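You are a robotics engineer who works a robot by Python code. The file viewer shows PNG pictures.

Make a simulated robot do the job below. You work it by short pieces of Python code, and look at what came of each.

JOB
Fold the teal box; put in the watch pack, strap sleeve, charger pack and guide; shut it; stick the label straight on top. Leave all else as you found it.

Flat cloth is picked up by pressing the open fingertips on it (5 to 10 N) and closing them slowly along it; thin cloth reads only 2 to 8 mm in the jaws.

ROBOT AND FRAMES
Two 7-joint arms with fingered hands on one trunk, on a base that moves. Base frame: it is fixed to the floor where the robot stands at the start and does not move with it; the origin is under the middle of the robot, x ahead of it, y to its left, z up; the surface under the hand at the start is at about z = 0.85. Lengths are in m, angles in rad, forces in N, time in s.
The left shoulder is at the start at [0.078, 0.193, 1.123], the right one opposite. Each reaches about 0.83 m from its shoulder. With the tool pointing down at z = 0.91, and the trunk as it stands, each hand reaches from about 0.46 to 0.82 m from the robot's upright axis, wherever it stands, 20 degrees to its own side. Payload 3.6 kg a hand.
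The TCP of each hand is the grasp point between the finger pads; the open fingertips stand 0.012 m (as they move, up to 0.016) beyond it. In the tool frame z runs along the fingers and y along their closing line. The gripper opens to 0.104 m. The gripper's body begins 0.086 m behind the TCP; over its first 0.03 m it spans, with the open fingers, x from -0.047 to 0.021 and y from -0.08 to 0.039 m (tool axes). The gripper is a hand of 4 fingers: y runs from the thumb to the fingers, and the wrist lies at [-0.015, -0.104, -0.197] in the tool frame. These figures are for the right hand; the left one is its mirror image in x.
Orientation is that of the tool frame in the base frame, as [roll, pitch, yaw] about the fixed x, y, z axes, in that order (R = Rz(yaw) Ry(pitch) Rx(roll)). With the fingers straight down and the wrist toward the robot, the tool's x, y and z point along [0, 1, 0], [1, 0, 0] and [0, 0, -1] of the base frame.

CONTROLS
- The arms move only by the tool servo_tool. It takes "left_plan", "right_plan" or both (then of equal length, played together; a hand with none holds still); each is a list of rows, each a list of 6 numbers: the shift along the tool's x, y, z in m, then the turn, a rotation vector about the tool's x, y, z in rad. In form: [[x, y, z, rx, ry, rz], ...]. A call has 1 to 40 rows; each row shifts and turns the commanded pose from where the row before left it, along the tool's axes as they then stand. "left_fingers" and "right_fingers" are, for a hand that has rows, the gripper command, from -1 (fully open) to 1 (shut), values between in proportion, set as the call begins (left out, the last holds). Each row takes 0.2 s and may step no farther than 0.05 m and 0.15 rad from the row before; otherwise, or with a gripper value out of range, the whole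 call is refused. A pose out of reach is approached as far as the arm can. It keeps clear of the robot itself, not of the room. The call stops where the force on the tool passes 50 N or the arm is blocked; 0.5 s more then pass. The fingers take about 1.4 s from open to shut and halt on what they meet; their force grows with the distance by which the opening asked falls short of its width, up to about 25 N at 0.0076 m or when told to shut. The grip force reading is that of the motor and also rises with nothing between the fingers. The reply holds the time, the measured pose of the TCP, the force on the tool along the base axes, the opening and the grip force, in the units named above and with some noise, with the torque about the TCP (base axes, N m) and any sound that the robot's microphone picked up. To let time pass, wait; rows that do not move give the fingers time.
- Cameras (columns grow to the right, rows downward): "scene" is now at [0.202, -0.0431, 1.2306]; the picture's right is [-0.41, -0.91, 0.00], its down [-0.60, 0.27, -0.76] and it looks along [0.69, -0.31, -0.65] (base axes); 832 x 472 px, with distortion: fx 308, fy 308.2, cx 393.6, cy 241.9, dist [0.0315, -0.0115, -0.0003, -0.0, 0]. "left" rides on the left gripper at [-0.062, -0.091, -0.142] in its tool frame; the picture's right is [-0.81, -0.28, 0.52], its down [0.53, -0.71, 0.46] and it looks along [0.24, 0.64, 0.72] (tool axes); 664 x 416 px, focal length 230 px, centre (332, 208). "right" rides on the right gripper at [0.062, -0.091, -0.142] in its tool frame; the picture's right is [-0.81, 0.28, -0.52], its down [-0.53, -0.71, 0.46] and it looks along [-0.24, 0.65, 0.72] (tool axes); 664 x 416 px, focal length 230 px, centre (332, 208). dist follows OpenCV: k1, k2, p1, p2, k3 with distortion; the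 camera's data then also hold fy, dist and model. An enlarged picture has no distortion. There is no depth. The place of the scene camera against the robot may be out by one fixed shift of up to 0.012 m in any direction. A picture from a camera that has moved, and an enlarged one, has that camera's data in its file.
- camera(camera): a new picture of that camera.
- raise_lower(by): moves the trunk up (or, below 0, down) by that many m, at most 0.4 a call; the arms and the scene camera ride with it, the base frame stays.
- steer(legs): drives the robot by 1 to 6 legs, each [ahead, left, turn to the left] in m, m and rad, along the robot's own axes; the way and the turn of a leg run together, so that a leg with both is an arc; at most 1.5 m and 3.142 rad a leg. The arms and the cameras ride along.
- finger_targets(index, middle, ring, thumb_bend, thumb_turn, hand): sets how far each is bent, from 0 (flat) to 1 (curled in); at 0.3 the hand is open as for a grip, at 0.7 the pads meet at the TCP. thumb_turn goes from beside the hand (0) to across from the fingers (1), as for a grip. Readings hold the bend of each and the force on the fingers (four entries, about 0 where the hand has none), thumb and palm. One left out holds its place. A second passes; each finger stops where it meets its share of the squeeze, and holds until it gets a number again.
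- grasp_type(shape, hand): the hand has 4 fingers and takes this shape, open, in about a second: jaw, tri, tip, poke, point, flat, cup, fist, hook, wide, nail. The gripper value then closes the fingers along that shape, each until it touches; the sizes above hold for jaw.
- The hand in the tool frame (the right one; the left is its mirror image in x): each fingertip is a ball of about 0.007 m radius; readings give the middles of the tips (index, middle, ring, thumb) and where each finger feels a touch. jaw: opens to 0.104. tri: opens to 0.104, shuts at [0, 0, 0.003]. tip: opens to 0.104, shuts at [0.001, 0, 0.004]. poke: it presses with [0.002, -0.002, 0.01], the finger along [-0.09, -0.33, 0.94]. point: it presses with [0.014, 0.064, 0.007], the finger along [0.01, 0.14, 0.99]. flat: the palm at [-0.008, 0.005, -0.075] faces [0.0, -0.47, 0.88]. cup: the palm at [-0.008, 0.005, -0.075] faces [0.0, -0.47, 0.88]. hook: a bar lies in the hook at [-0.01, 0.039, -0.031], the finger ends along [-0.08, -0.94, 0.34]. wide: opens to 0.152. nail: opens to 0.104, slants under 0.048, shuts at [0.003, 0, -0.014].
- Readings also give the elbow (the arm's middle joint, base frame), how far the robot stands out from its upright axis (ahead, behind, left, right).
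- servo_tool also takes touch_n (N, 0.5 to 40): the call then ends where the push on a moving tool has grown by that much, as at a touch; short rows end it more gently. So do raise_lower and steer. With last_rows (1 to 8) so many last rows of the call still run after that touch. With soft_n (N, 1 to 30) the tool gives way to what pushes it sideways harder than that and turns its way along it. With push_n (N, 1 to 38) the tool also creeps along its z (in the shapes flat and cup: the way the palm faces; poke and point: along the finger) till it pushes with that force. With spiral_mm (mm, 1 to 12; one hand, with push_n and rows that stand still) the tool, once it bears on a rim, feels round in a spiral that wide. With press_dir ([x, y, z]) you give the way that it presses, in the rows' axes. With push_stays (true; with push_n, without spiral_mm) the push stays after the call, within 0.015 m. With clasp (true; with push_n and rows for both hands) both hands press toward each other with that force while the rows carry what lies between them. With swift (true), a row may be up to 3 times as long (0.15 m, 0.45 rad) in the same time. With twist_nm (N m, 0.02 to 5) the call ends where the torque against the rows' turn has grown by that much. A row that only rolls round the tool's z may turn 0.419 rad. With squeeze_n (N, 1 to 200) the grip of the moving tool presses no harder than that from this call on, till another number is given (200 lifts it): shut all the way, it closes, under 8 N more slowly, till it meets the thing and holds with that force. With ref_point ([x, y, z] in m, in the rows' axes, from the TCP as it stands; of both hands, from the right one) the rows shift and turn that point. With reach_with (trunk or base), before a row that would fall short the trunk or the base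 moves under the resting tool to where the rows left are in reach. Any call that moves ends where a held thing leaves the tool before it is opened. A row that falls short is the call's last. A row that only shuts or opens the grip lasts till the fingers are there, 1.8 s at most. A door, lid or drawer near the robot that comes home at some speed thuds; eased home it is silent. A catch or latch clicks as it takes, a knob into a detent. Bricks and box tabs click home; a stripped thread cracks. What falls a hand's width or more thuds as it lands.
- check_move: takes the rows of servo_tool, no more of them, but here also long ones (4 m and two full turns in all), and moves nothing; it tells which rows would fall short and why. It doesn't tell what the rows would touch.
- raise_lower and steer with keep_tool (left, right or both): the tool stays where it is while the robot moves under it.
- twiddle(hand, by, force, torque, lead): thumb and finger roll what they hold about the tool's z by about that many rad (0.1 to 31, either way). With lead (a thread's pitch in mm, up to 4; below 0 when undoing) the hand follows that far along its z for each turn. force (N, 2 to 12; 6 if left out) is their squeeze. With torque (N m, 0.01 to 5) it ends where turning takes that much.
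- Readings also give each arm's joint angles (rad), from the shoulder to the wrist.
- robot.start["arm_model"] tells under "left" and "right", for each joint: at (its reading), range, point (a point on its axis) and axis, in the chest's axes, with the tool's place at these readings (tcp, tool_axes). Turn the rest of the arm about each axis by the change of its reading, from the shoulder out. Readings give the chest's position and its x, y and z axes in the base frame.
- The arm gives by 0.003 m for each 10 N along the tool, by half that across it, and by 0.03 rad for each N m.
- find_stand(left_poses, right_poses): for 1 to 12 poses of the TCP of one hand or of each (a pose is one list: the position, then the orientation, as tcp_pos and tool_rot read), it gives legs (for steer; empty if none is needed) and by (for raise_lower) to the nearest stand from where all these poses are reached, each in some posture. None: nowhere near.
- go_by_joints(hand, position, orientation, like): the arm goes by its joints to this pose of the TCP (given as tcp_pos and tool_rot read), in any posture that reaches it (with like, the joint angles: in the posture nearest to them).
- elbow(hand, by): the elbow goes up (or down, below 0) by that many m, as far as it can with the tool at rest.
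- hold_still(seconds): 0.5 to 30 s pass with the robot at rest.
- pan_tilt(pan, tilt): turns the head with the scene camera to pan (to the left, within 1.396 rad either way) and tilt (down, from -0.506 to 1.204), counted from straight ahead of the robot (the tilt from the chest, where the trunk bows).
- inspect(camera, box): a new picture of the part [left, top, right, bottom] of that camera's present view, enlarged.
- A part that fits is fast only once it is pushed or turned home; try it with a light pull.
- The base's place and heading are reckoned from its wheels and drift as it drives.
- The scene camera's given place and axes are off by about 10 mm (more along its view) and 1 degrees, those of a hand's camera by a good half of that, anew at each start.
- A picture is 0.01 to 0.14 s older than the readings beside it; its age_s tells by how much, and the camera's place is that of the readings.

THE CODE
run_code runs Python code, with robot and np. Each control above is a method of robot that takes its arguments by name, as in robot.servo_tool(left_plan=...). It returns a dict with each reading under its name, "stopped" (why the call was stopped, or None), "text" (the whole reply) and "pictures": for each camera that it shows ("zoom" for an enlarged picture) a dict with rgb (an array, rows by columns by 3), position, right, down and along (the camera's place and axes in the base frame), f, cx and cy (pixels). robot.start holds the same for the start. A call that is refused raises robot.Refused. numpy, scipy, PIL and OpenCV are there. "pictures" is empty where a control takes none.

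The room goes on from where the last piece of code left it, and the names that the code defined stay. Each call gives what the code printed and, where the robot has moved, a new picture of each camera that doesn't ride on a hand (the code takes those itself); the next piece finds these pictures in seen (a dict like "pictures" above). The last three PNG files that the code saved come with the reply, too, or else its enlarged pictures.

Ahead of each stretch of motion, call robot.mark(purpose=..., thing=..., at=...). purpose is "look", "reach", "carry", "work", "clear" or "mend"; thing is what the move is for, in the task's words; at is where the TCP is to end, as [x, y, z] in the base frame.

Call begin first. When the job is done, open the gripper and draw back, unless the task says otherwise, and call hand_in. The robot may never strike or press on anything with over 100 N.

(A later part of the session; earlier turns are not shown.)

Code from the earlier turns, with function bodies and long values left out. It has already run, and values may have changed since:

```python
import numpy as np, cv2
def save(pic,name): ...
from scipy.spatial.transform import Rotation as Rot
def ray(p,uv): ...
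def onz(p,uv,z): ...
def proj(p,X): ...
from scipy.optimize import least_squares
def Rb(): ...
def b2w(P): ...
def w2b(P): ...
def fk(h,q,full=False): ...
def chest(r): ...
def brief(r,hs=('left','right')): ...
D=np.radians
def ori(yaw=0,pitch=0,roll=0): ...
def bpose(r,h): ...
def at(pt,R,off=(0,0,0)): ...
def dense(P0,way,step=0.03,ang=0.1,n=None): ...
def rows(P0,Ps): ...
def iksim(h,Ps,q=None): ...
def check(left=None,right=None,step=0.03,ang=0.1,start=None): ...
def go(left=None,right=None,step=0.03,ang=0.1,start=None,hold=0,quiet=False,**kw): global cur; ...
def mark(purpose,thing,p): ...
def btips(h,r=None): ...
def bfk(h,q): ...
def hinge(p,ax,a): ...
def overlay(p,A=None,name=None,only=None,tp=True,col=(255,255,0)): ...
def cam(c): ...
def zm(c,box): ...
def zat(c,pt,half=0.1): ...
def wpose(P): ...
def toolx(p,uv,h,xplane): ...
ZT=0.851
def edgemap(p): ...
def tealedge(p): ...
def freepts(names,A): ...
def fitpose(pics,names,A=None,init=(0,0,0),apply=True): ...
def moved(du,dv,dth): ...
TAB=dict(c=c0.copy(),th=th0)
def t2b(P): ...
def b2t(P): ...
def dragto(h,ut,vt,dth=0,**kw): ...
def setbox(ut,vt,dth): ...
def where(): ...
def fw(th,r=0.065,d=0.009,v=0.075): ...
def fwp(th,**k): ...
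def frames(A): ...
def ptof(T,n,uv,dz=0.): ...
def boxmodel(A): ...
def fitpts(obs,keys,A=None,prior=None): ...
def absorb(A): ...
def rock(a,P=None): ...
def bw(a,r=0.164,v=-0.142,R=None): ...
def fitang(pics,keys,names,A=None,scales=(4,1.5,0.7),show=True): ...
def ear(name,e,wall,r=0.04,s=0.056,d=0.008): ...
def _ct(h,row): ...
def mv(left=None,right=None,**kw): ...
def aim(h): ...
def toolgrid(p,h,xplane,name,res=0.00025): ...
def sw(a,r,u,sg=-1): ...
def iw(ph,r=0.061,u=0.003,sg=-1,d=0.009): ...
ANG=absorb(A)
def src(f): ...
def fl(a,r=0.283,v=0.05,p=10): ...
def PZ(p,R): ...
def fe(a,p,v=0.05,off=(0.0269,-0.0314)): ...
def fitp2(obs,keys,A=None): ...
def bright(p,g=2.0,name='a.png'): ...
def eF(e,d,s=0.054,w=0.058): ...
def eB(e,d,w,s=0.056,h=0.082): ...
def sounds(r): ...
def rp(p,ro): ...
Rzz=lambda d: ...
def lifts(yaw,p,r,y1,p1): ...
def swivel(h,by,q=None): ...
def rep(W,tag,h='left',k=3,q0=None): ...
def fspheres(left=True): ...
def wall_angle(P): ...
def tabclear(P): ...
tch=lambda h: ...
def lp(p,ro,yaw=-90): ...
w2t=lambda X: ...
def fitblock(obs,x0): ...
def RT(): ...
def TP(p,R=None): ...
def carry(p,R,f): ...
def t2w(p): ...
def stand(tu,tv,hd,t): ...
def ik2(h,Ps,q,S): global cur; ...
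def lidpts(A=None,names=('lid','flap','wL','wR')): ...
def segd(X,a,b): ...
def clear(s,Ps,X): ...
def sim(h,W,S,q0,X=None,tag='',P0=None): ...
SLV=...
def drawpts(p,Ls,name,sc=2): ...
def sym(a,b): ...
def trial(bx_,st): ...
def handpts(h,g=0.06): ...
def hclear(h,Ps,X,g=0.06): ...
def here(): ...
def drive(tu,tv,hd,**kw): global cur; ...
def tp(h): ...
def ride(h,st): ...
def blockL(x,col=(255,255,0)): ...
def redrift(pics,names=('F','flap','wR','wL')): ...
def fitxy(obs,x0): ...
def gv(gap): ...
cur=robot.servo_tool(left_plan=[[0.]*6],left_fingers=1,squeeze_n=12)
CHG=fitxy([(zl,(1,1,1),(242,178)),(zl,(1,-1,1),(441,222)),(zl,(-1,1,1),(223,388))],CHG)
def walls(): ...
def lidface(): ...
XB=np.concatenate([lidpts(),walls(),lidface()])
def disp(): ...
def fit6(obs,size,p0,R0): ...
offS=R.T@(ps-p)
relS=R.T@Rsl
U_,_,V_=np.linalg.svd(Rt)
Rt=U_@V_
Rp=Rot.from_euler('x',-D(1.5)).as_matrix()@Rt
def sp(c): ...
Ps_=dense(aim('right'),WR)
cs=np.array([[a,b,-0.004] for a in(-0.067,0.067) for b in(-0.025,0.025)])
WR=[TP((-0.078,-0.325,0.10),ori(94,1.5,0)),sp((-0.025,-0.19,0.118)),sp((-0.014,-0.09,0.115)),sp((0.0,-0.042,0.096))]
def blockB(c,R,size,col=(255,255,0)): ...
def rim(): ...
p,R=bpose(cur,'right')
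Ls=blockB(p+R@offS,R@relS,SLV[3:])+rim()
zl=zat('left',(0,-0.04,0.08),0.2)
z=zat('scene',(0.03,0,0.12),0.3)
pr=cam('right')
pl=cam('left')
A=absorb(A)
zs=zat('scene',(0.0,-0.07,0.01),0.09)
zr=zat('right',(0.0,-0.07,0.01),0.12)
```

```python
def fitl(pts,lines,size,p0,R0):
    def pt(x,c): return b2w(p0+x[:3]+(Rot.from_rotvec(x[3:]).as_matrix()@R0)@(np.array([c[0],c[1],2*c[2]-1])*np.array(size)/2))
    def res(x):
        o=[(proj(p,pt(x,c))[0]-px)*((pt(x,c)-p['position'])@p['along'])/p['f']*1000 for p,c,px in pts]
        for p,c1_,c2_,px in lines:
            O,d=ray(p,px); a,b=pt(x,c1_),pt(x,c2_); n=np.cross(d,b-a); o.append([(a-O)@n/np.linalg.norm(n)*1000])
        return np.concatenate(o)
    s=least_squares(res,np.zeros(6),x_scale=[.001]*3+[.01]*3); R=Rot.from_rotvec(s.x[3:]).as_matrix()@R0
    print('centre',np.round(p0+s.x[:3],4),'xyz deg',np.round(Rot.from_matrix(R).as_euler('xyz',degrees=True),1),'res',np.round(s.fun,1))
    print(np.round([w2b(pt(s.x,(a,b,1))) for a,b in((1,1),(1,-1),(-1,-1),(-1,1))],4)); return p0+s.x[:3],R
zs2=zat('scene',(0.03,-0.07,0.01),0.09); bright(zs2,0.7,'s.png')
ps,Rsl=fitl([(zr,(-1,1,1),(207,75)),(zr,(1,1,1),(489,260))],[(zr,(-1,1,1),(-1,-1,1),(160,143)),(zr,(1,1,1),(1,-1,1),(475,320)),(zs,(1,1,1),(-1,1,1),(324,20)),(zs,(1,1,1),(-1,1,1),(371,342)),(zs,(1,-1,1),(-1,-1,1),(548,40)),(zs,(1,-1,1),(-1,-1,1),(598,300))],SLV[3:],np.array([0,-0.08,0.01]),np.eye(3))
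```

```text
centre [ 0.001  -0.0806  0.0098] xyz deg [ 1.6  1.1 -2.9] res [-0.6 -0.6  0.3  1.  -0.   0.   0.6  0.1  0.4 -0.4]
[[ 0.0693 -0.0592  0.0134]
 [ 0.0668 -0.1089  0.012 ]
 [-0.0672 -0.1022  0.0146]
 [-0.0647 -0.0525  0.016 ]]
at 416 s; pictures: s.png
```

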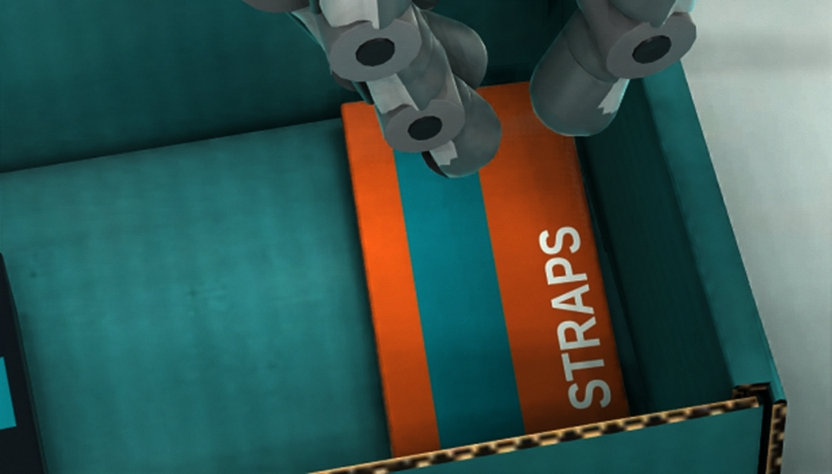

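```python
GD=np.array([0.352,-0.190,-14.0,0.0587,0.085,0.004])
def signpts():
    a=np.array([0.22,-0.292,0]); d=np.array([-0.084,-0.412,0]); d/=np.linalg.norm(d); n=np.array([-d[1],d[0],0]); n=n if n[0]>0 else -n
    return np.array([t2b(a+d*s_+(n*np.sin(D(15))+np.array([0,0,np.cos(D(15))]))*t_) for s_ in np.linspace(0,0.3,16) for t_ in np.linspace(0,0.32,17)])
XS=signpts(); ps=cam('scene'); drawpts(ps,[([b2w(x) for x in XS[:17]],(255,0,0)),([b2w(x) for x in XS[::17]],(255,0,0))],'s.png')
Rg=ori(GD[2],0,5); Rc=ori(CHG[2]+90,0,0)
W0=[(aim('right')[0]+[-0.005,-0.05,0.06],aim('right')[1]),TP((-0.02,-0.25,0.23),ori(45,0,0)),TP((0.0,-0.265,0.245),ori(-12,0,5))]
s0=sim('right',W0,cur,cur['right_joint angles'],tag='R ready',P0=aim('right')); print(np.round(hclear('right',dense(aim('right'),W0),XB,0.045),3))
def rideP(P,st):
    x,y,hh=cur['robot x, y, heading']; p,R=P; Rz=Rot.from_euler('z',TAB['th']+D(st[2])-hh).as_matrix(); B=t2w((st[0],st[1],0)); B[2]=0
    return w2b(B+Rz@(b2w(p)-[x,y,0])),Rb().T@Rz@Rb()@R
for st in[(-0.32,-0.19,12,0.15),(-0.30,-0.18,9,0.15),(-0.30,-0.20,12,0.15)]:
    S=stand(*st); P0=rideP(W0[-1],st); PL0=ride('left',st); print(st,np.round(b2t(P0[0]),3),np.round(b2t(PL0[0]),3))
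    WG=[P0,TP((0.32,-0.2,0.16),Rg),TP((GD[0],GD[1],0.06),Rg),TP((GD[0],GD[1],0.01),Rg)]
    s=sim('right',WG,S,s0[-1][0],tag=' guide'); print('  hand-lid',round(hclear('right',dense(P0,WG),XB,0.04).min(),3),'hand-sign',round(hclear('right',dense(P0,WG),XS,0.04).min(),3),'arm-sign',np.round(clear(s,dense(P0,WG),XS).min(0),3))
    WC=[PL0,TP((CHG[0],CHG[1],0.06),Rc),TP((CHG[0],CHG[1],0.01),Rc)]
    s=sim('left',WC,S,cur['left_joint angles'],tag=' chg'); print('  hand-lid',round(hclear('left',dense(PL0,WC),XB,0.05).min(),3))
```

```text
R ready err 0.0 elbow tv [-0.533 -0.459] minw 0.253 wrist tv max -0.273 q4 [1.5  2.08] q6 [-1.97 -1.45] clear [0.386 0.158 0.114] 
   qend [ 1.12  0.52 -0.67  2.05  0.48 -1.97  1.14] elbow [-0.204 -0.49   0.271]
[0.053 0.069 0.071 0.072 0.07  0.066 0.062 0.059 0.056 0.054 0.053 0.053 0.054 0.058 0.059 0.061 0.063 0.063 0.062 0.063 0.064 0.067 0.07  0.073]
(-0.32, -0.19, 12, 0.15) [ 0.193 -0.23   0.245] [0.119 0.286 0.136]
 guide err 0.0 elbow tv [-0.464 -0.347] minw 0.25 wrist tv max -0.196 q4 [0.82 2.05] q6 [-1.97 -1.04] clear [0.168 0.075 0.152] 
   qend [ 1.13  0.15 -0.77  0.82  0.16 -1.04  1.05] elbow [ 0.    -0.347  0.25 ]
  hand-lid 0.072 hand-sign 0.036 arm-sign [0.246 0.106 0.091]
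 chg err 0.0 elbow tv [0.16  0.239] minw 0.204 wrist tv max 0.262 q4 [1.22 1.67] q6 [-1.36 -1.19] clear [0.199 0.054 0.112] 
   qend [ 0.82  0.43 -0.35  1.22  0.11 -1.19  0.78] elbow [-0.186  0.16   0.204]
  hand-lid 0.064
(-0.3, -0.18, 9, 0.15) [ 0.21  -0.246  0.245] [0.163 0.273 0.136]
 guide err 0.0 elbow tv [-0.47  -0.355] minw 0.239 wrist tv max -0.196 q4 [0.93 2.05] q6 [-1.97 -1.09] clear [0.17  0.077 0.157] 
   qend [ 1.09  0.16 -0.79  0.93  0.15 -1.09  1.05] elbow [ 0.003 -0.355  0.239]
  hand-lid 0.09 hand-sign 0.02 arm-sign [0.239 0.105 0.083]
 chg err 0.0 elbow tv [0.179 0.245] minw 0.192 wrist tv max 0.254 q4 [1.4  1.67] q6 [-1.39 -1.25] clear [0.202 0.059 0.112] 
   qend [ 0.68  0.51 -0.29  1.4   0.12 -1.25  0.82] elbow [-0.187  0.179  0.192]
  hand-lid 0.064
(-0.3, -0.2, 12, 0.15) [ 0.213 -0.24   0.245] [0.139 0.276 0.136]
 guide err 0.0 elbow tv [-0.474 -0.366] minw 0.237 wrist tv max -0.196 q4 [0.96 2.05] q6 [-1.97 -1.12] clear [0.175 0.082 0.157] 
   qend [ 1.08  0.18 -0.79  0.96  0.13 -1.12  1.1 ] elbow [ 0.011 -0.366  0.237]
  hand-lid 0.091 hand-sign 0.026 arm-sign [0.225 0.104 0.085]
 chg err 0.0 elbow tv [0.16  0.229] minw 0.199 wrist tv max 0.252 q4 [1.3  1.67] q6 [-1.36 -1.2 ] clear [0.198 0.053 0.112] 
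   qend [ 0.75  0.48 -0.32  1.3   0.13 -1.2   0.77] elbow [-0.186  0.16   0.199]
  hand-lid 0.064
at 416 s; pictures: scene, s.png
```

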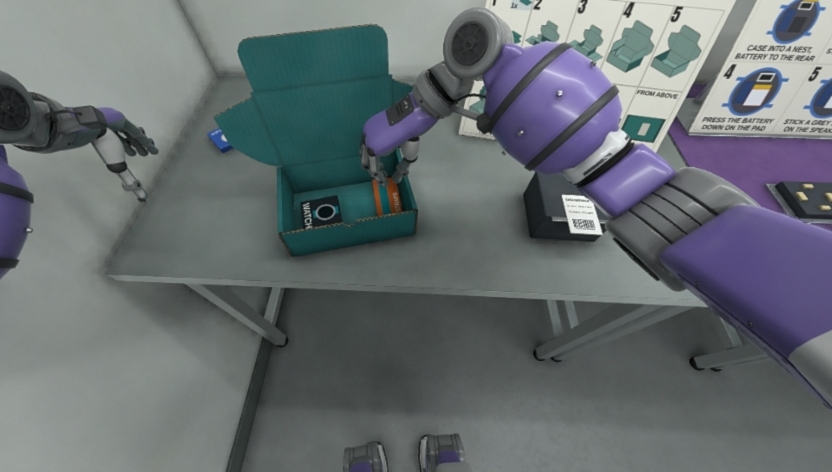

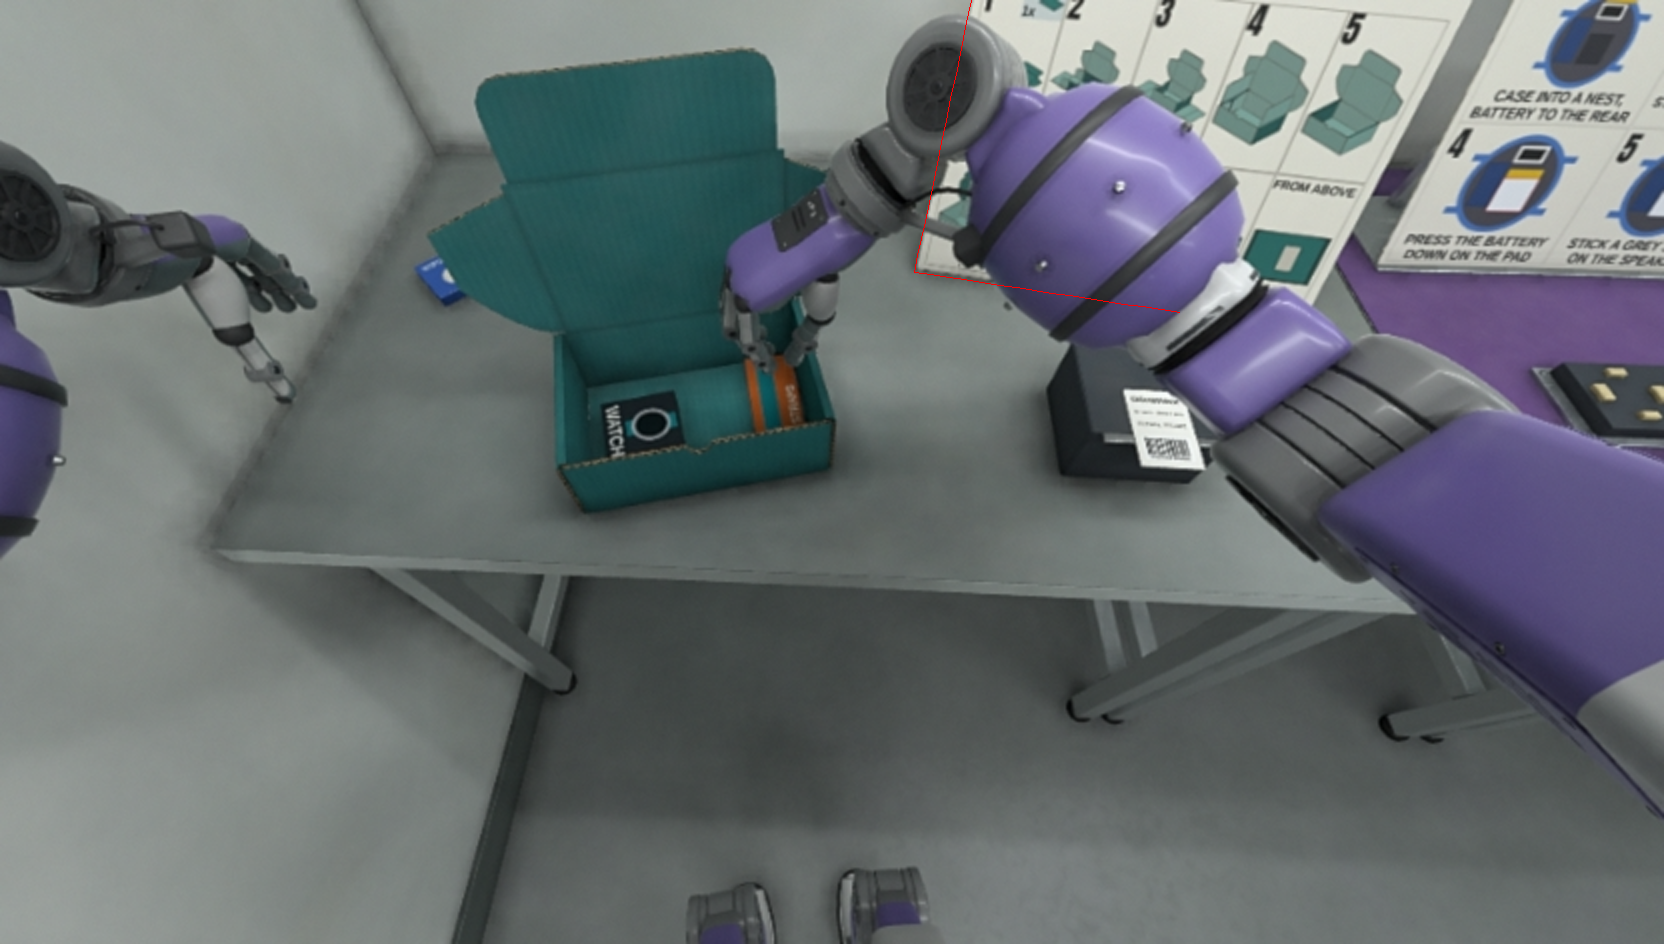

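```python
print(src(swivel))
def swq(h,q,S,by):
    "joint angles after the elbow is raised by `by` with the tool at rest"
    cp,cR=chest(S); q=np.array(q,float); z0=(cR@fk(h,q,True)[2][3])[2]; t0,R0=fk(h,q)
    for i in range(400):
        t,Rt_,pts,axs=fk(h,q,True); dz=by-((cR@pts[3])[2]-z0)
        if abs(dz)<0.001: break
        J=np.vstack([np.cross(axs,t-pts).T,axs.T]); n=np.linalg.svd(J)[2][-1]; Je=np.cross(axs[:3],pts[3]-pts[:3]).T; g=(cR@Je@n[:3])[2]
        e=np.r_[t0-t,Rot.from_matrix(R0@Rt_.T).as_rotvec()]; q=q+np.linalg.pinv(J)@e+n*np.sign(g*dz)*0.01
    return q
Rc=ori(CHG[2]+90,0,-4); Rg=ori(GD[2],0,5)
for st in[(-0.30,-0.18,10,0.15),(-0.30,-0.165,9,0.15)]:
  S=stand(*st); P0=rideP(W0[-1],st); PL0=ride('left',st); print('=====',st,np.round(b2t(P0[0]),3),np.round(b2t(PL0[0]),3))
  for by in(0.04,0.07):
    WG=[P0,TP((0.32,-0.2,0.16),Rg),TP((GD[0],GD[1],0.06),Rg),TP((GD[0],GD[1],0.01),Rg)]
    s=sim('right',WG,S,swq('right',s0[-1][0],S,by),tag=' guide +%.2f'%by)
    WC=[PL0,TP((CHG[0],CHG[1],0.06),Rc),TP((CHG[0],CHG[1],0.01),Rc)]
    s=sim('left',WC,S,swq('left',cur['left_joint angles'],S,by),tag=' chg +%.2f'%by)
```

```text
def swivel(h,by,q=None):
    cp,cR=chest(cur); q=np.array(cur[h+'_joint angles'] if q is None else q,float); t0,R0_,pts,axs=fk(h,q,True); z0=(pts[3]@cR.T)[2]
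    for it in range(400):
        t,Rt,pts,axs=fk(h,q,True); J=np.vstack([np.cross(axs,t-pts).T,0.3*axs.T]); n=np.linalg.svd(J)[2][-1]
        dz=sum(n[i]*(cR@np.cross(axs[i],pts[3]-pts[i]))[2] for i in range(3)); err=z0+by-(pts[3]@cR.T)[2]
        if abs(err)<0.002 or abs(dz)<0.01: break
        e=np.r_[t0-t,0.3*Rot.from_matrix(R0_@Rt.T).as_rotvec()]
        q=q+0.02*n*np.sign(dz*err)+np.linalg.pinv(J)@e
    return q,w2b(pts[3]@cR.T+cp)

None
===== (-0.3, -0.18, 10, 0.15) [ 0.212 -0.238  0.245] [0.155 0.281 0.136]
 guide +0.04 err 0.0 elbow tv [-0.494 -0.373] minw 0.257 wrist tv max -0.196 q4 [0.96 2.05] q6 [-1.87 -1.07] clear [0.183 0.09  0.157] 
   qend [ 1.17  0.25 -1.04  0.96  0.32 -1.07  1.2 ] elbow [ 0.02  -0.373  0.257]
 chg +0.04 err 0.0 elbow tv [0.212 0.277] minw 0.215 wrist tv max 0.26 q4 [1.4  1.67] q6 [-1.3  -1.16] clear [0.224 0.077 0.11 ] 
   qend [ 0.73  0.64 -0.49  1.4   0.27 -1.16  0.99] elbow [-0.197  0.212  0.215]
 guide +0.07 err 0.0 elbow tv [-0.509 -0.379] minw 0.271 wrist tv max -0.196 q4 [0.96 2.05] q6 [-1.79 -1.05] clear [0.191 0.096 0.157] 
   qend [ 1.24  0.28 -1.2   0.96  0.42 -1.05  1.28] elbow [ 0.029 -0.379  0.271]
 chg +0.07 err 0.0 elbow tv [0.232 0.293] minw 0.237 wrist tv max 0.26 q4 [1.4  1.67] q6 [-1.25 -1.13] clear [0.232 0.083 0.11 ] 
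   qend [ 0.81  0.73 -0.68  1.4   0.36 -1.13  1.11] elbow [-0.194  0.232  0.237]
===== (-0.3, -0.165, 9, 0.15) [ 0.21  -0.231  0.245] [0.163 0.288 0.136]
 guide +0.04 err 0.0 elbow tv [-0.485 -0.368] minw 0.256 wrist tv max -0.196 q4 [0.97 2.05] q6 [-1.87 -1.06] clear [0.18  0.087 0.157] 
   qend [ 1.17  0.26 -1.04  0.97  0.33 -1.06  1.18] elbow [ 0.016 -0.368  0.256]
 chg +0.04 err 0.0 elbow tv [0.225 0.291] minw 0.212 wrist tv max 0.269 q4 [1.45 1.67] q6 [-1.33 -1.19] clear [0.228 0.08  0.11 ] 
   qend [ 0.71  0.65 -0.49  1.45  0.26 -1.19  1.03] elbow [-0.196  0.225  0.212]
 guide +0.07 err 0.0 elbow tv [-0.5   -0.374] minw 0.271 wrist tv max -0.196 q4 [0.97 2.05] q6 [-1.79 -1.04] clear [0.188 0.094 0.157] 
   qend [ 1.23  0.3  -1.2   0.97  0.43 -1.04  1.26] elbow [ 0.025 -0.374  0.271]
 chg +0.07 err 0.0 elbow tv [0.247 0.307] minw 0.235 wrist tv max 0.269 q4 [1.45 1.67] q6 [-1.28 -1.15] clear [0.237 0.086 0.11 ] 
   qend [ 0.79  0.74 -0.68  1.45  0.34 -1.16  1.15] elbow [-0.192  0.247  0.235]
at 416 s; pictures: none, as the robot has not moved
```

```python
s=iksim('right',[bpose(cur,'right')]); el,wr=s[0][1][3],s[0][1][5]; ax=(el-wr)/np.linalg.norm(el-wr); print('forearm',np.linalg.norm(el-wr))
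Ls=[([b2w(wr),b2w(el)],(255,255,0))]
def circ(c,r_,p):
    c=b2w(c); d=c-p['position']; d/=np.linalg.norm(d); e1=np.cross(d,[0,0,1]); e1/=np.linalg.norm(e1); e2=np.cross(d,e1)
    return [c+r_*(np.cos(t)*e1+np.sin(t)*e2) for t in np.linspace(0,6.2832,40)]
Ls+=[(circ(wr+ax*0.12,0.07,ps),(255,0,0)),(circ(wr,0.048,ps),(0,255,0)),(circ(el,0.055,ps),(0,255,0))]
drawpts(ps,Ls,'s.png')
```

```text
forearm 0.28946865715387204
at 416 s; pictures: s.png
```

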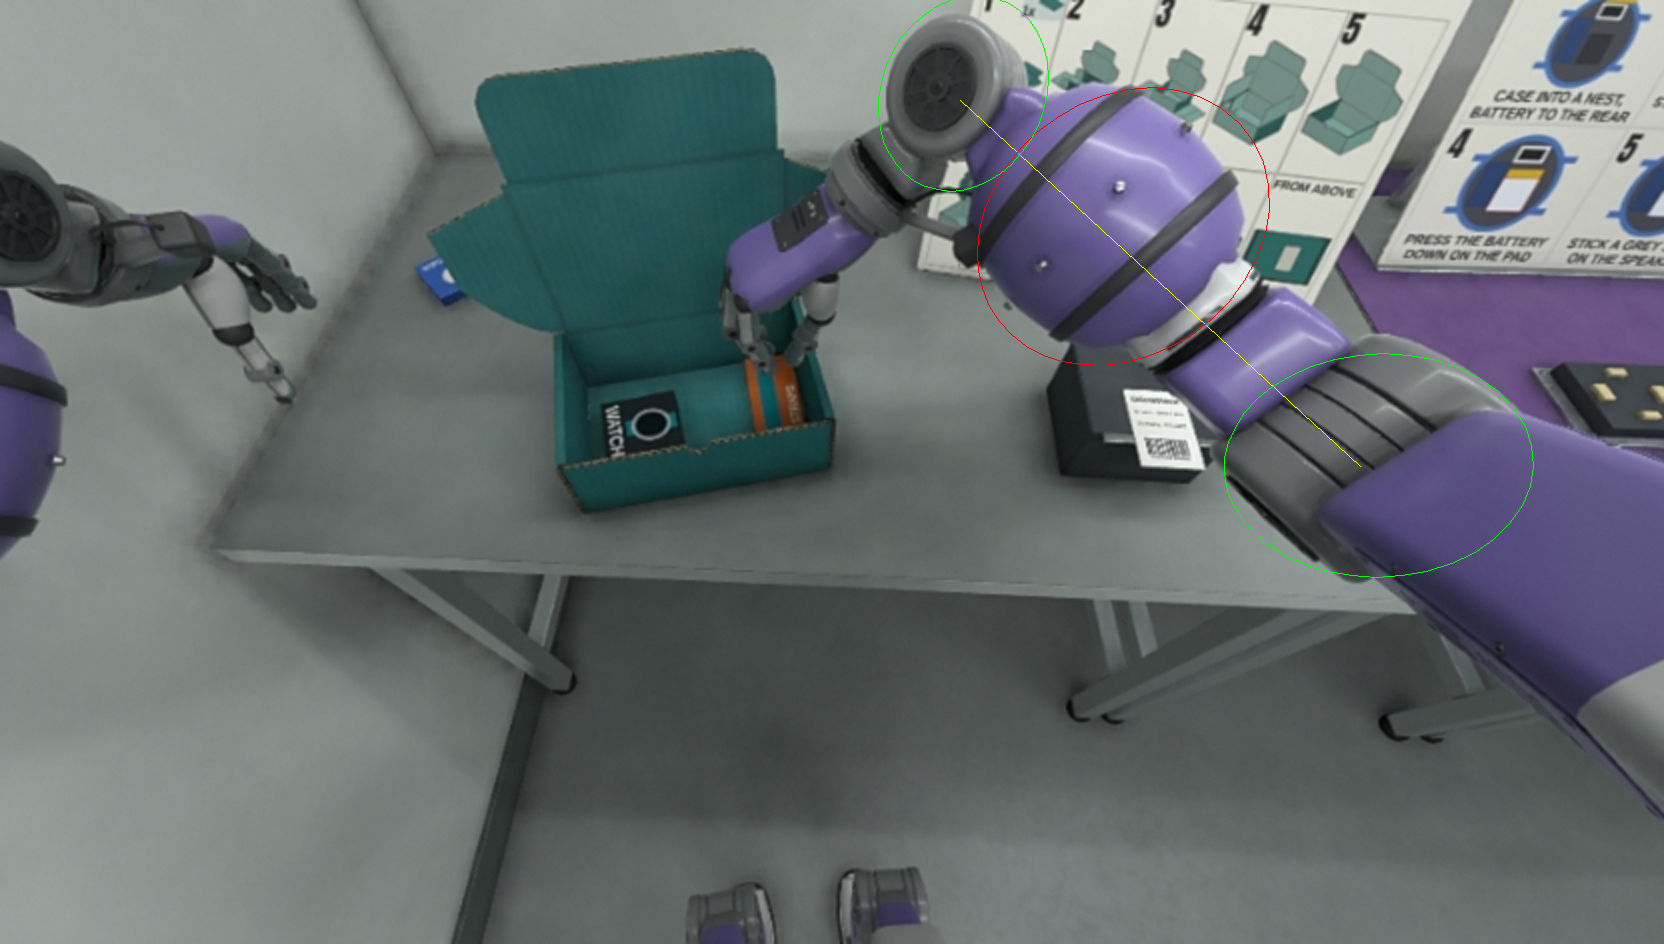

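```python
def armclear(s,X):
    out=[]
    for a in s:
        el,wr=a[1][3],a[1][5]; ax=(el-wr)/np.linalg.norm(el-wr)
        out.append(min(np.linalg.norm(X-(wr+ax*0.112),axis=1).min()-0.066,segd(X,wr,el)-0.043,np.linalg.norm(X-el,axis=1).min()-0.062,segd(X,a[1][0],el)-0.055))
    return np.array(out)
XL=lidpts()
def quick(h,W,S,q0):
    Ps=dense(W[0],W,0.03,0.1); s=ik2(h,Ps,q0,S); return round(max(a[2] for a in s),4),round(armclear(s,XL).min(),3),round(max(b2t(a[1][3])[1] for a in s),3),round(min(a[0][3] for a in s),2)
for st in[(-0.30,-0.18,10,0.15),(-0.29,-0.165,6,0.15),(-0.29,-0.15,6,0.15),(-0.28,-0.15,3,0.15),(-0.28,-0.165,3,0.15),(-0.28,-0.14,6,0.15),(-0.28,-0.17,0,0.15)]:
    S=stand(*st); P0=rideP(W0[-1],st); PL0=ride('left',st); Rc=ori(CHG[2]+90,0,-5); Rg=ori(GD[2],0,6)
    WG=[P0,TP((0.32,-0.2,0.16),Rg),TP((GD[0],GD[1],0.06),Rg),TP((GD[0],GD[1],0.01),Rg)]; WC=[PL0,TP((CHG[0],CHG[1],0.06),Rc),TP((CHG[0],CHG[1],0.01),Rc)]
    print(st,np.round(b2t(P0[0])[:2],3),np.round(b2t(PL0[0])[:2],3),'R',quick('right',WG,S,s0[-1][0]),'L',quick('left',WC,S,cur['left_joint angles']))
```

```text
(-0.3, -0.18, 10, 0.15) [ 0.212 -0.238] [0.155 0.281] R (np.float64(0.0), np.float64(0.016), np.float64(-0.36), np.float64(0.97)) L (np.float64(0.0), np.float64(0.007), np.float64(0.246), np.float64(1.41))
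(-0.29, -0.165, 6, 0.15) [ 0.216 -0.258] [0.196 0.263] R (np.float64(0.0), np.float64(0.014), np.float64(-0.355), np.float64(0.97)) L (np.float64(0.0), np.float64(0.014), np.float64(0.255), np.float64(1.55))
(-0.29, -0.15, 6, 0.15) [ 0.216 -0.243] [0.196 0.278] R (np.float64(0.0), np.float64(0.012), np.float64(-0.351), np.float64(1.01)) L (np.float64(0.0), np.float64(0.018), np.float64(0.27), np.float64(1.57))
(-0.28, -0.15, 3, 0.15) [ 0.221 -0.269] [0.228 0.252] R (np.float64(0.0), np.float64(0.012), np.float64(-0.351), np.float64(1.0)) L (np.float64(0.0), np.float64(0.02), np.float64(0.264), np.float64(1.65))
(-0.28, -0.165, 3, 0.15) [ 0.221 -0.284] [0.228 0.237] R (np.float64(0.0), np.float64(0.014), np.float64(-0.356), np.float64(0.97)) L (np.float64(0.0), np.float64(0.017), np.float64(0.249), np.float64(1.63))
(-0.28, -0.14, 6, 0.15) [ 0.226 -0.233] [0.206 0.288] R (np.float64(0.0), np.float64(0.013), np.float64(-0.355), np.float64(1.1)) L (np.float64(0.0), np.float64(0.021), np.float64(0.28), np.float64(1.63))
(-0.28, -0.17, 0, 0.15) [ 0.214 -0.316] [0.248 0.205] R (np.float64(0.0), np.float64(0.013), np.float64(-0.348), np.float64(0.87)) L (np.float64(0.0), np.float64(0.017), np.float64(0.236), np.float64(1.65))
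at 416 s; pictures: none, as the robot has not moved
```

```python
Rg=ori(GD[2],0,6); Rc=ori(CHG[2]+90,0,-5); ST1=(-0.29,-0.16,7,0.15)
W0=[(aim('right')[0]+[-0.005,-0.06,0.065],ori(82,0,0)),TP((-0.03,-0.235,0.23),ori(45,0,0)),TP((-0.015,-0.245,0.245),ori(-12,0,6))]
mark('reach','guide',W0[-1][0]); cur=robot.grasp_type(shape='nail',hand='right'); print(cur['right_fingertips'],cur['right_bend'])
r=go(right=W0[:1],right_fingers=gv(0.066),step=0.02); print(cur['right_fingertips'],cur['right_bend'],cur['right_finger_gap'])
p=bpose(cur,'right')[0]; zs=zat('scene',p+[0,0,0.015],0.075); bright(zs,0.8,'s.png'); zl=zat('left',p+[0,0,0.015],0.12); bright(zl,0.8,'l.png'); zr=zat('right',p,0.08); bright(zr,0.8,'r.png')
```

```text
[[0.0017, 0.0515, 0.0052], [-0.0085, -0.0061, -0.0432], [-0.0247, -0.008, -0.0529], [0.0013, -0.0573, 0.0032]] [0.34, 0.91, 0.94, 0.33, 0.99]
right tcp(b) [-0.035  -0.1437  0.1803] F(b) [ 0.3  0.3 -0.1] gap 0.0688 ff [0.1, 0.0, 0.1, 0.0, 0.0, 0.0] elbow(b) [-0.277 -0.367  0.273] q [1.136, 0.508, -0.665, 1.56, 1.407, -1.56, -0.792]
[[0.0014, 0.0289, 0.0005], [-0.0095, -0.0038, -0.0518], [-0.025, -0.0077, -0.0611], [-0.0006, -0.029, 0.0022]] [0.56, 0.96, 0.99, 0.5, 1.0] 0.0688
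Traceback (most recent call last):
  File "code202", line 5, in <module>
    p=bpose(cur,'right')[0]; zs=zat('scene',p+[0,0,0.015],0.075); bright(zs,0.8,'s.png'); zl=zat('left',p+[0,0,0.015],0.12); bright(zl,0.8,'l.png'); zr=zat('right',p,0.08); bright(zr,0.8,'r.png')
                                                                                             ~~~^^^^^^^^^^^^^^^^^^^^^^^^^^^
  File "code18", line 47, in zat
    return zm(c,[cx-hw,cy-hh,cx+hw,cy+hh])
  File "code18", line 41, in zm
    def zm(c,box): return fix(robot.inspect(camera=c,box=[int(v) for v in box])['pictures']['zoom'],c)
                              ~~~~~~~~~~~~~^^^^^^^^^^^^^^^^^^^^^^^^^^^^^^^^^^^^
Refused: 966 is not a number from 0 to 416
at 419 s; pictures: scene, s.png
```

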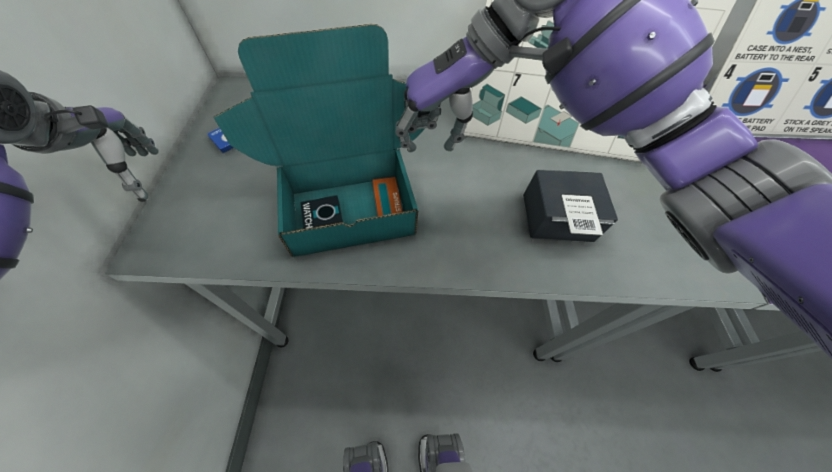

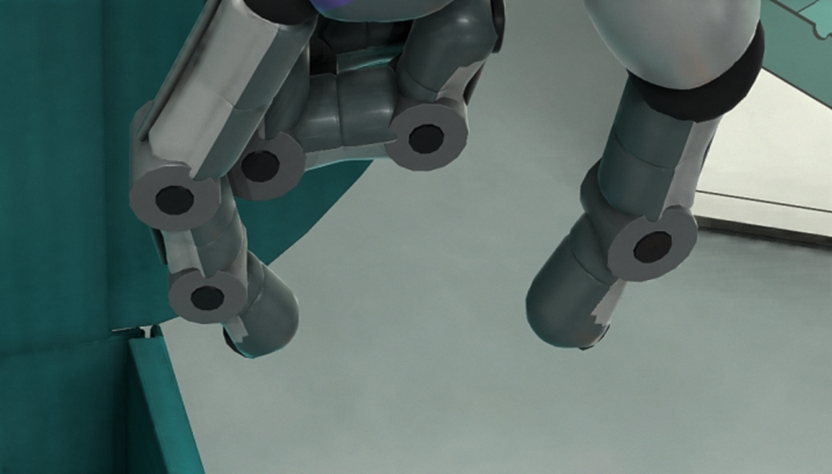

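```python
def signfoot():
    a=np.array([0.22,-0.292,0]); d=np.array([-0.084,-0.412,0]); d/=np.linalg.norm(d); n=np.array([-d[1],d[0],0]); n=n if n[0]>0 else -n
    return np.array([t2b(a+n*t_+[0,0,0.003]) for t_ in np.linspace(0,0.15,12)])
def outer():
    X=[]
    for w_ in np.linspace(0.0,0.08,5):
        for u_ in np.linspace(-0.078,0.078,12): X+=[[u_,0.12,w_],[u_,-0.12,w_]]
        for v_ in np.linspace(-0.12,0.12,17): X+=[[-0.078,v_,w_],[0.078,v_,w_]]
    return np.array(X)
XO=np.concatenate([XL[::2],outer(),XS[:17*10],signfoot(),disp()[::2]])
from scipy.spatial import cKDTree
KD=cKDTree(np.concatenate([XL,outer(),XS,signfoot(),disp()]))
HS=handpts('right',0.037)
gc=np.array([[a-0.018,b,0.008] for a in np.linspace(-0.0425,0.0425,5) for b in(-0.03,0.03)])
def pathP(x): 
    pts=[(0.3564,-0.1725,-14,x[0])]+[tuple(x[1+4*i:5+4*i]) for i in range(3)]+[(0.0,-0.295,85,0)]
    return [TP((a,b,0.01),ori(c,0,d)) for a,b,c,d in pts]
S1=stand(*ST1); qg=sim('right',[rideP(W0[-1],ST1),TP((0.32,-0.2,0.16),Rg),TP((0.3564,-0.1725,0.01),Rg)],S1,s0[-1][0],tag='to guide')[-1][0]
def cost(x,show=False):
    W=pathP(x); Ps=[W[0]]+dense(W[0],W[1:],0.03,0.15); s=ik2('right',Ps,qg,S1); c=[]
    for (p,R),a in zip(Ps,s):
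        el,wr=a[1][3],a[1][5]; ax=(el-wr)/np.linalg.norm(el-wr)
        Q=np.vstack([p+HS[:,:3]@R.T,wr+ax*0.112,wr+ax*0.05,wr+ax*0.19,el]); rr=np.r_[HS[:,3],0.066,0.045,0.045,0.062]; rr[len(HS)-1]=0.043
        G=p+gc@R.T; G[:,2]=0.003
        c.append([(KD.query(Q)[0]-rr).min(),KD.query(G)[0].min(),a[2]])
    c=np.array(c)
    if show: print(np.round(c.T,3)); print(np.round([a[0] for a in s][::4],2))
    return -np.minimum(c[:,:2],0.03).min()+0.02*np.mean(np.maximum(0.03-c[:,0],0))*10+10*np.maximum(c[:,2]-0.001,0).max()+1e-5*np.sum(np.array([x[0],x[4],x[8],x[12]])**2)/4
x=np.array([6, 0.27,-0.2,10,8, 0.19,-0.235,45,5, 0.11,-0.29,65,0.]); sg=np.array([3]+[0.01,0.01,7,4]*3); f=cost(x); print(f)
rng=np.random.default_rng(0); import time; t0=time.time()
while time.time()-t0<45:
    y=x+sg*rng.normal(size=13)*(rng.random(13)<0.35)*rng.choice([0.4,1]); g=cost(y)
    if g<f: x,f=y,g
print(f,np.round(x,3)); cost(x,True); XPATH=x
```

```text
to guide err 0.0 elbow tv [-0.453 -0.335] minw 0.232 wrist tv max -0.182 q4 [0.94 2.09] q6 [-2.   -1.08] clear [0.153 0.063 0.152] 
   qend [ 1.07  0.12 -0.75  0.94  0.12 -1.08  1.02] elbow [ 0.003 -0.335  0.234]
-0.0001346114203848962
-0.023814243722915202 [24.195  0.267 -0.197 27.349  2.532  0.203 -0.197 46.849 15.238  0.126 -0.241 63.914  9.376]
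[[0.026 0.027 0.028 0.028 0.03  0.032 0.036 0.029 0.026 0.026 0.032 0.05  0.053 0.038 0.034 0.041 0.048 0.048]
 [0.091 0.082 0.07  0.06  0.051 0.044 0.037 0.035 0.034 0.035 0.027 0.036 0.054 0.057 0.062 0.066 0.071 0.077]
 [0.    0.    0.    0.    0.    0.    0.    0.    0.    0.    0.    0.    0.    0.    0.    0.    0.    0.   ]]
[[ 0.93  0.23 -0.64  1.08  0.28 -0.86  1.03]
 [ 0.91  0.43 -0.81  1.34  0.53 -0.93  0.58]
 [ 0.9   0.61 -0.89  1.49  1.02 -0.9   0.06]
 [ 0.78  0.85 -0.91  1.75  1.31 -0.91 -0.38]
 [ 0.58  1.13 -0.94  2.08  1.31 -0.77 -0.61]]
at 419 s; pictures: none, as the robot has not moved
```

```python
Rg=ori(GD[2],0,14)
W1=[TP((-0.03,-0.235,0.23),ori(45,0,3)),TP((-0.015,-0.24,0.24),ori(-12,0,10))]
mark('reach','guide',W1[-1][0]); r=go(right=W1,right_fingers=-0.62); print(cur['right_fingertips'],cur['right_finger_gap'],tp('right'))
print('after ride',np.round(b2t(ride('right',ST1)[0]),3),np.round(b2t(ride('left',ST1)[0]),3),'sign',hclear('right',[ride('right',ST1)],XS,0.045))
pr=cam('right'); save(pr,'r.png')
```

```text
right tcp(b) [-0.0382 -0.1749  0.2394] F(b) [-1.   0.3 -0.3] gap 0.0822 ff [0.0, 0.0, 0.1, 0.0, 0.0, 0.0] elbow(b) [-0.288 -0.353  0.251] q [1.051, 0.461, -0.628, 2.112, 0.422, -1.974, 1.173]
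[[0.0002, 0.0492, 0.0042], [-0.0091, -0.0038, -0.047], [-0.026, -0.0061, -0.0563], [-0.0009, -0.0502, 0.003]] 0.0822 (array([-0.015 , -0.2389,  0.2394]), np.float64(-12.1), 'elbow', array([-0.213, -0.473,  0.251]))
after ride [ 0.204 -0.218  0.239] [0.188 0.278 0.135] sign [0.0474]
at 423 s; pictures: scene, r.png
```

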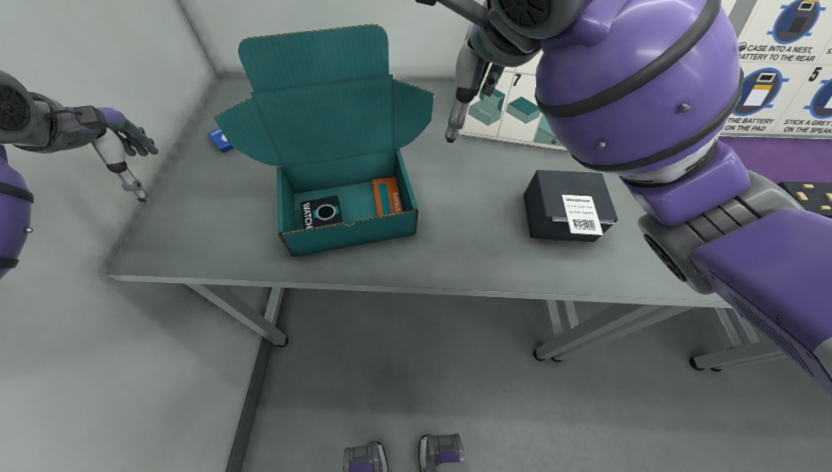

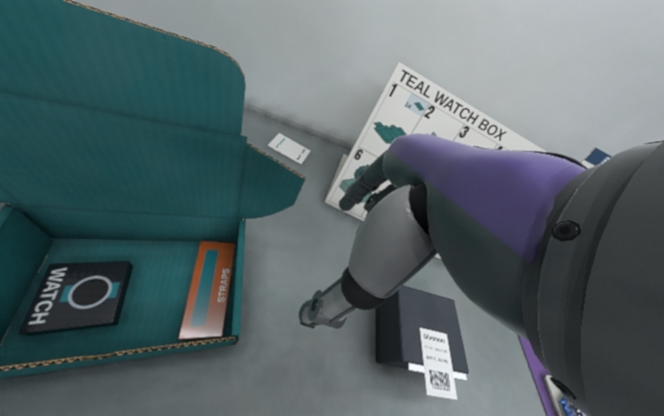

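```python
zr=zat('right',(0,-0.06,0.01),0.14); bright(zr,0.7,'r.png'); ZIN=zr
mark('reach','charger pack',ride('left',ST1)[0]); cur=robot.grasp_type(shape='tri',hand='left'); r=drive(*ST1[:3])
z=zat('scene',(0.03,0,0.12),0.3); pr=cam('right'); pl=cam('left'); redrift([z,pr,pl]); print(tp('left'),tp('right'))
zg=zat('right',t2b((GD[0],GD[1],0)),0.13); drawpts(zg,blockL(GD),'g.png',1); zl=zat('left',t2b((CHG[0],CHG[1],0)),0.13); drawpts(zl,blockL(CHG),'l.png',1)
```

```text
[]
stand [-0.292 -0.16   7.125] stopped None None
{'du': 0.7, 'dv': -1.0, 'yaw': -0.2} inliers 102 of 525
(array([0.1841, 0.2792, 0.1355]), np.float64(16.3), 'elbow', array([-0.197,  0.259,  0.243])) (array([ 0.2006, -0.2172,  0.2409]), np.float64(-13.5), 'elbow', array([-0.002, -0.444,  0.252]))
at 427 s; pictures: scene, r.png, g.png, l.png
```

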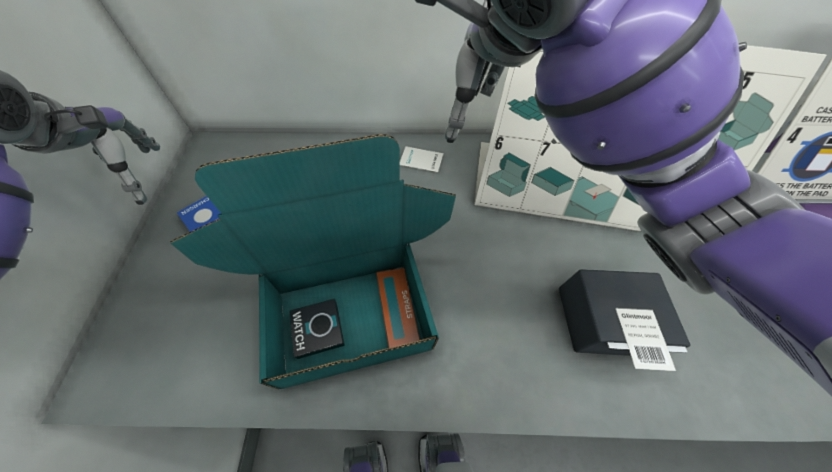

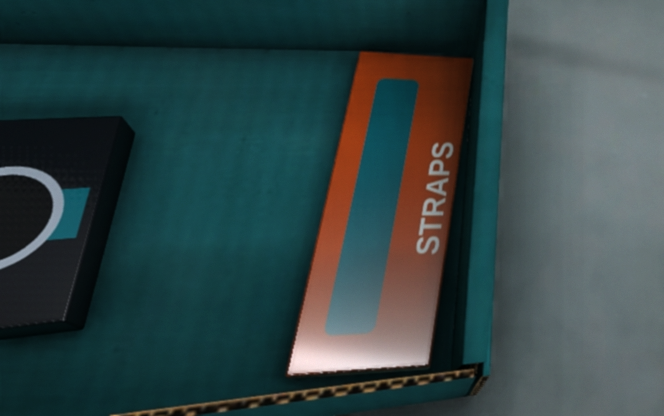

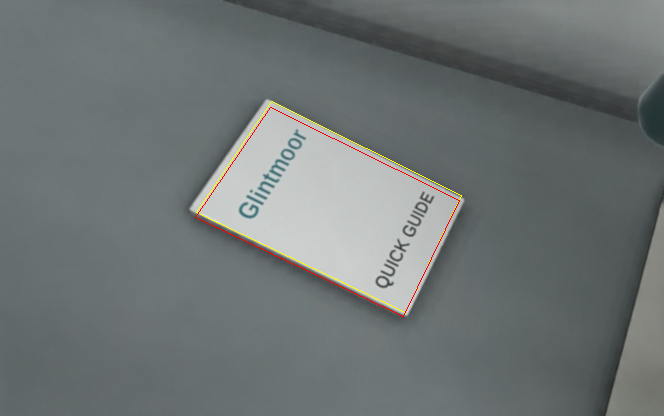

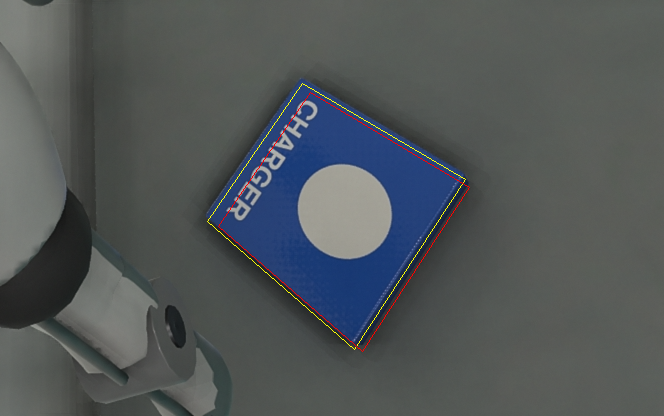

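```python
zg2=zat('scene',t2b((GD[0],GD[1],0)),0.075); save(zg2,'g2.png')
CHG=fitxy([(zl,(1,1,1),(301,79)),(zl,(1,-1,1),(459,177)),(zl,(-1,-1,1),(351,343)),(zl,(-1,1,1),(205,218))],CHG)
print([np.round(w2b(onz(ZIN,a_,ZT+0.0125)),4) for a_ in((360,52),(473,58),(429,366),(287,374))])
```

```text
[  0.1892   0.2561 -46.0425  -0.001 ] res [-0.5  0.6  0.6 -0.4 -0.3  0.2  0.1 -0.5 -0.2]
[array([ 0.0704, -0.0594,  0.0125]), array([ 0.0688, -0.1085,  0.0125]), array([-0.0645, -0.1019,  0.0125]), array([-0.0616, -0.0534,  0.0125])]
at 427 s; pictures: g2.png
```

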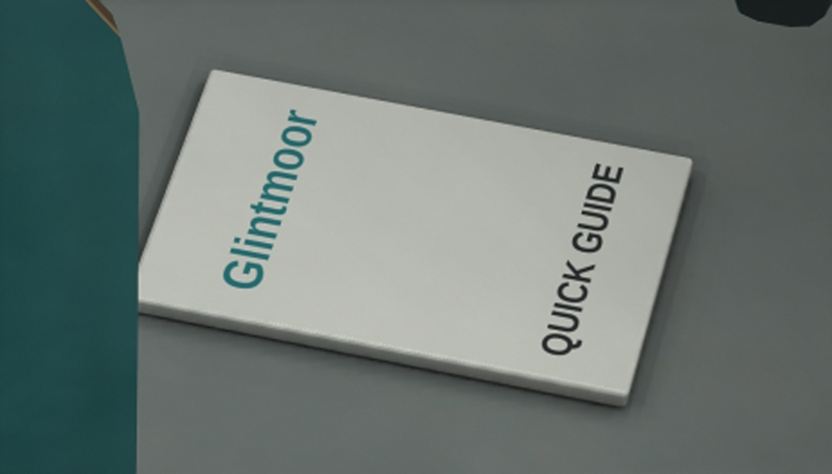

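```python
Gs=fitblock([(zg2,(1,1,1),(212,69)),(zg2,(1,-1,1),(693,158)),(zg2,(-1,-1,1),(629,392)),(zg2,(-1,-1,0),(626,406)),(zg2,(1,-1,0),(689,170))],GD)
GD[3:]=[0.06,0.088,0.0036]
Gr=fitblock([(zg,(1,1,1),(267,99)),(zg,(1,-1,1),(464,197)),(zg,(-1,-1,1),(407,315)),(zg,(-1,1,1),(189,208)),(zg2,(1,1,1),(212,69)),(zg2,(1,-1,1),(693,158)),(zg2,(-1,-1,1),(629,392)),(zg2,(-1,-1,0),(626,406))],GD)
GD=fitxy([(zg,(1,1,1),(267,99)),(zg,(1,-1,1),(464,197)),(zg,(-1,-1,1),(407,315)),(zg,(-1,1,1),(189,208))],np.r_[Gr[:5],0.0036])
```

```text
[  0.3534  -0.1888 -14.3565   0.0592   0.0893   0.0032] res [-0.   0.1 -0.1 -0.2 -0.1  0.1  0.  -0.1  0.2  0.1]
[  0.3524  -0.1891 -14.3543   0.059    0.0888   0.0039] res [-0.4 -0.5  0.  -0.   0.  -0.6  0.1  0.   0.5  0.4 -0.   0.1  0.   0.2  0.1  0.5]
[  0.3523  -0.1892 -14.5051  -0.    ] res [-0.2 -0.3  0.1  0.4 -0.  -0.2  0.2  0.2 -0. ]
at 427 s; pictures: none, as the robot has not moved
```

```python
ROLL=14; Rg=ori(GD[2],0,ROLL); Rc=ori(CHG[2]+90,1.3,-5); OFFG=0.02
gx,gy=GD[0]-OFFG*np.sin(D(GD[2])),GD[1]+OFFG*np.cos(D(GD[2]))
def gp(x,y,w,yaw): return at(t2b((x,y,w)),RT()@ori(yaw,0,ROLL),(0,0,0.0035))
WG=[gp(0.325,-0.19,0.16,GD[2]),gp(gx,gy,0.06,GD[2]),gp(gx,gy,0.017,GD[2])]
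def cp_(w): return at(t2b((CHG[0],CHG[1],w)),RT()@Rc,(0.002,0,0.0035))
WC=[cp_(0.075),cp_(0.04),cp_(0.017)]
sR=sim('right',WG,cur,cur['right_joint angles'],tag='G',P0=aim('right')); sL=sim('left',WC,cur,cur['left_joint angles'],tag='C',P0=aim('left'))
XL=lidpts(); XS=signpts()
print('arm',armclear(sR,XL).min().round(3),armclear(sR,XS).min().round(3),armclear(sL,XL).min().round(3),'hand',hclear('right',dense(aim('right'),WG),XS,0.045).min().round(3),hclear('left',dense(aim('left'),WC),XL,0.05).min().round(3))
KD=cKDTree(np.concatenate([XL,outer(),XS,signfoot(),disp()])); S1=cur; qg=sR[-1][0]
gc=np.array([[a-OFFG,b,0.008] for a in np.linspace(-0.0445,0.0445,5) for b in(-0.03,0.03)])
def pathP(x): return [gp(a,b,0.008,c) for a,b,c in [(gx,gy,GD[2])]+[tuple(x[1+4*i:4+4*i]) for i in range(3)]+[(0.0,-0.29,85)]]
x=XPATH.copy(); x[[0,4,8,12]]=0; sg=np.array([0]+[0.01,0.01,7,0]*3); f=cost(x); t0=time.time()
while time.time()-t0<25:
    y=x+sg*rng.normal(size=13)*(rng.random(13)<0.35)*rng.choice([0.4,1]); g=cost(y)
    if g<f: x,f=y,g
print(f,np.round(x,3)); cost(x,True); XP2=x
check(left=WC,right=WG)
```

```text
G err 0.0 elbow tv [-0.428 -0.351] minw 0.223 wrist tv max -0.205 q4 [1.02 2.01] q6 [-1.9  -1.02] clear [0.17  0.074 0.151] 
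   qend [ 1.01  0.15 -0.67  1.02  0.16 -1.02  1.02] elbow [-0.009 -0.351  0.223]
C err 0.0 elbow tv [0.199 0.252] minw 0.184 wrist tv max 0.25 q4 [1.55 1.69] q6 [-1.41 -1.24] clear [0.216 0.072 0.109] 
   qend [ 0.56  0.54 -0.21  1.55  0.14 -1.24  0.87] elbow [-0.198  0.199  0.184]
arm 0.011 0.058 0.013 hand 0.039 0.061
-0.009160738721297303 [ 0.     0.258 -0.173 27.161  0.     0.204 -0.181 55.109  0.     0.138 -0.225 82.026  0.   ]
[[0.01  0.016 0.027 0.036 0.033 0.032 0.03  0.03  0.03  0.029 0.03  0.03  0.031 0.033 0.04  0.032 0.03  0.036 0.044 0.049]
 [0.084 0.078 0.071 0.065 0.06  0.057 0.055 0.054 0.054 0.054 0.045 0.039 0.036 0.038 0.047 0.052 0.057 0.062 0.067 0.072]
 [0.    0.    0.    0.    0.    0.    0.    0.    0.    0.    0.    0.    0.    0.    0.    0.    0.    0.    0.    0.   ]]
[[ 1.01  0.15 -0.67  0.99  0.15 -0.99  1.02]
 [ 0.88  0.4  -0.74  1.34  0.66 -0.93  0.43]
 [ 0.89  0.53 -0.82  1.39  1.15 -0.97 -0.18]
 [ 0.88  0.62 -0.84  1.44  1.45 -1.16 -0.7 ]
 [ 0.7   0.84 -0.82  1.74  1.52 -1.15 -0.76]]
left 11 rows; sim q [ 0.56  0.54 -0.21  1.55  0.14 -1.24  0.87] err 0.0002 elbow end [-0.109  0.294  0.184] v range [0.294 0.348] min w 0.184 wrist [0.171 0.227 0.213]
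right 11 rows; sim q [ 1.01  0.15 -0.67  1.02  0.16 -1.02  1.02] err 0.0 elbow end [-0.06  -0.286  0.223] v range [-0.359 -0.286] min w 0.223 wrist [ 0.218 -0.204  0.208]
every row is in reach
left
at 427 s; pictures: scene
```

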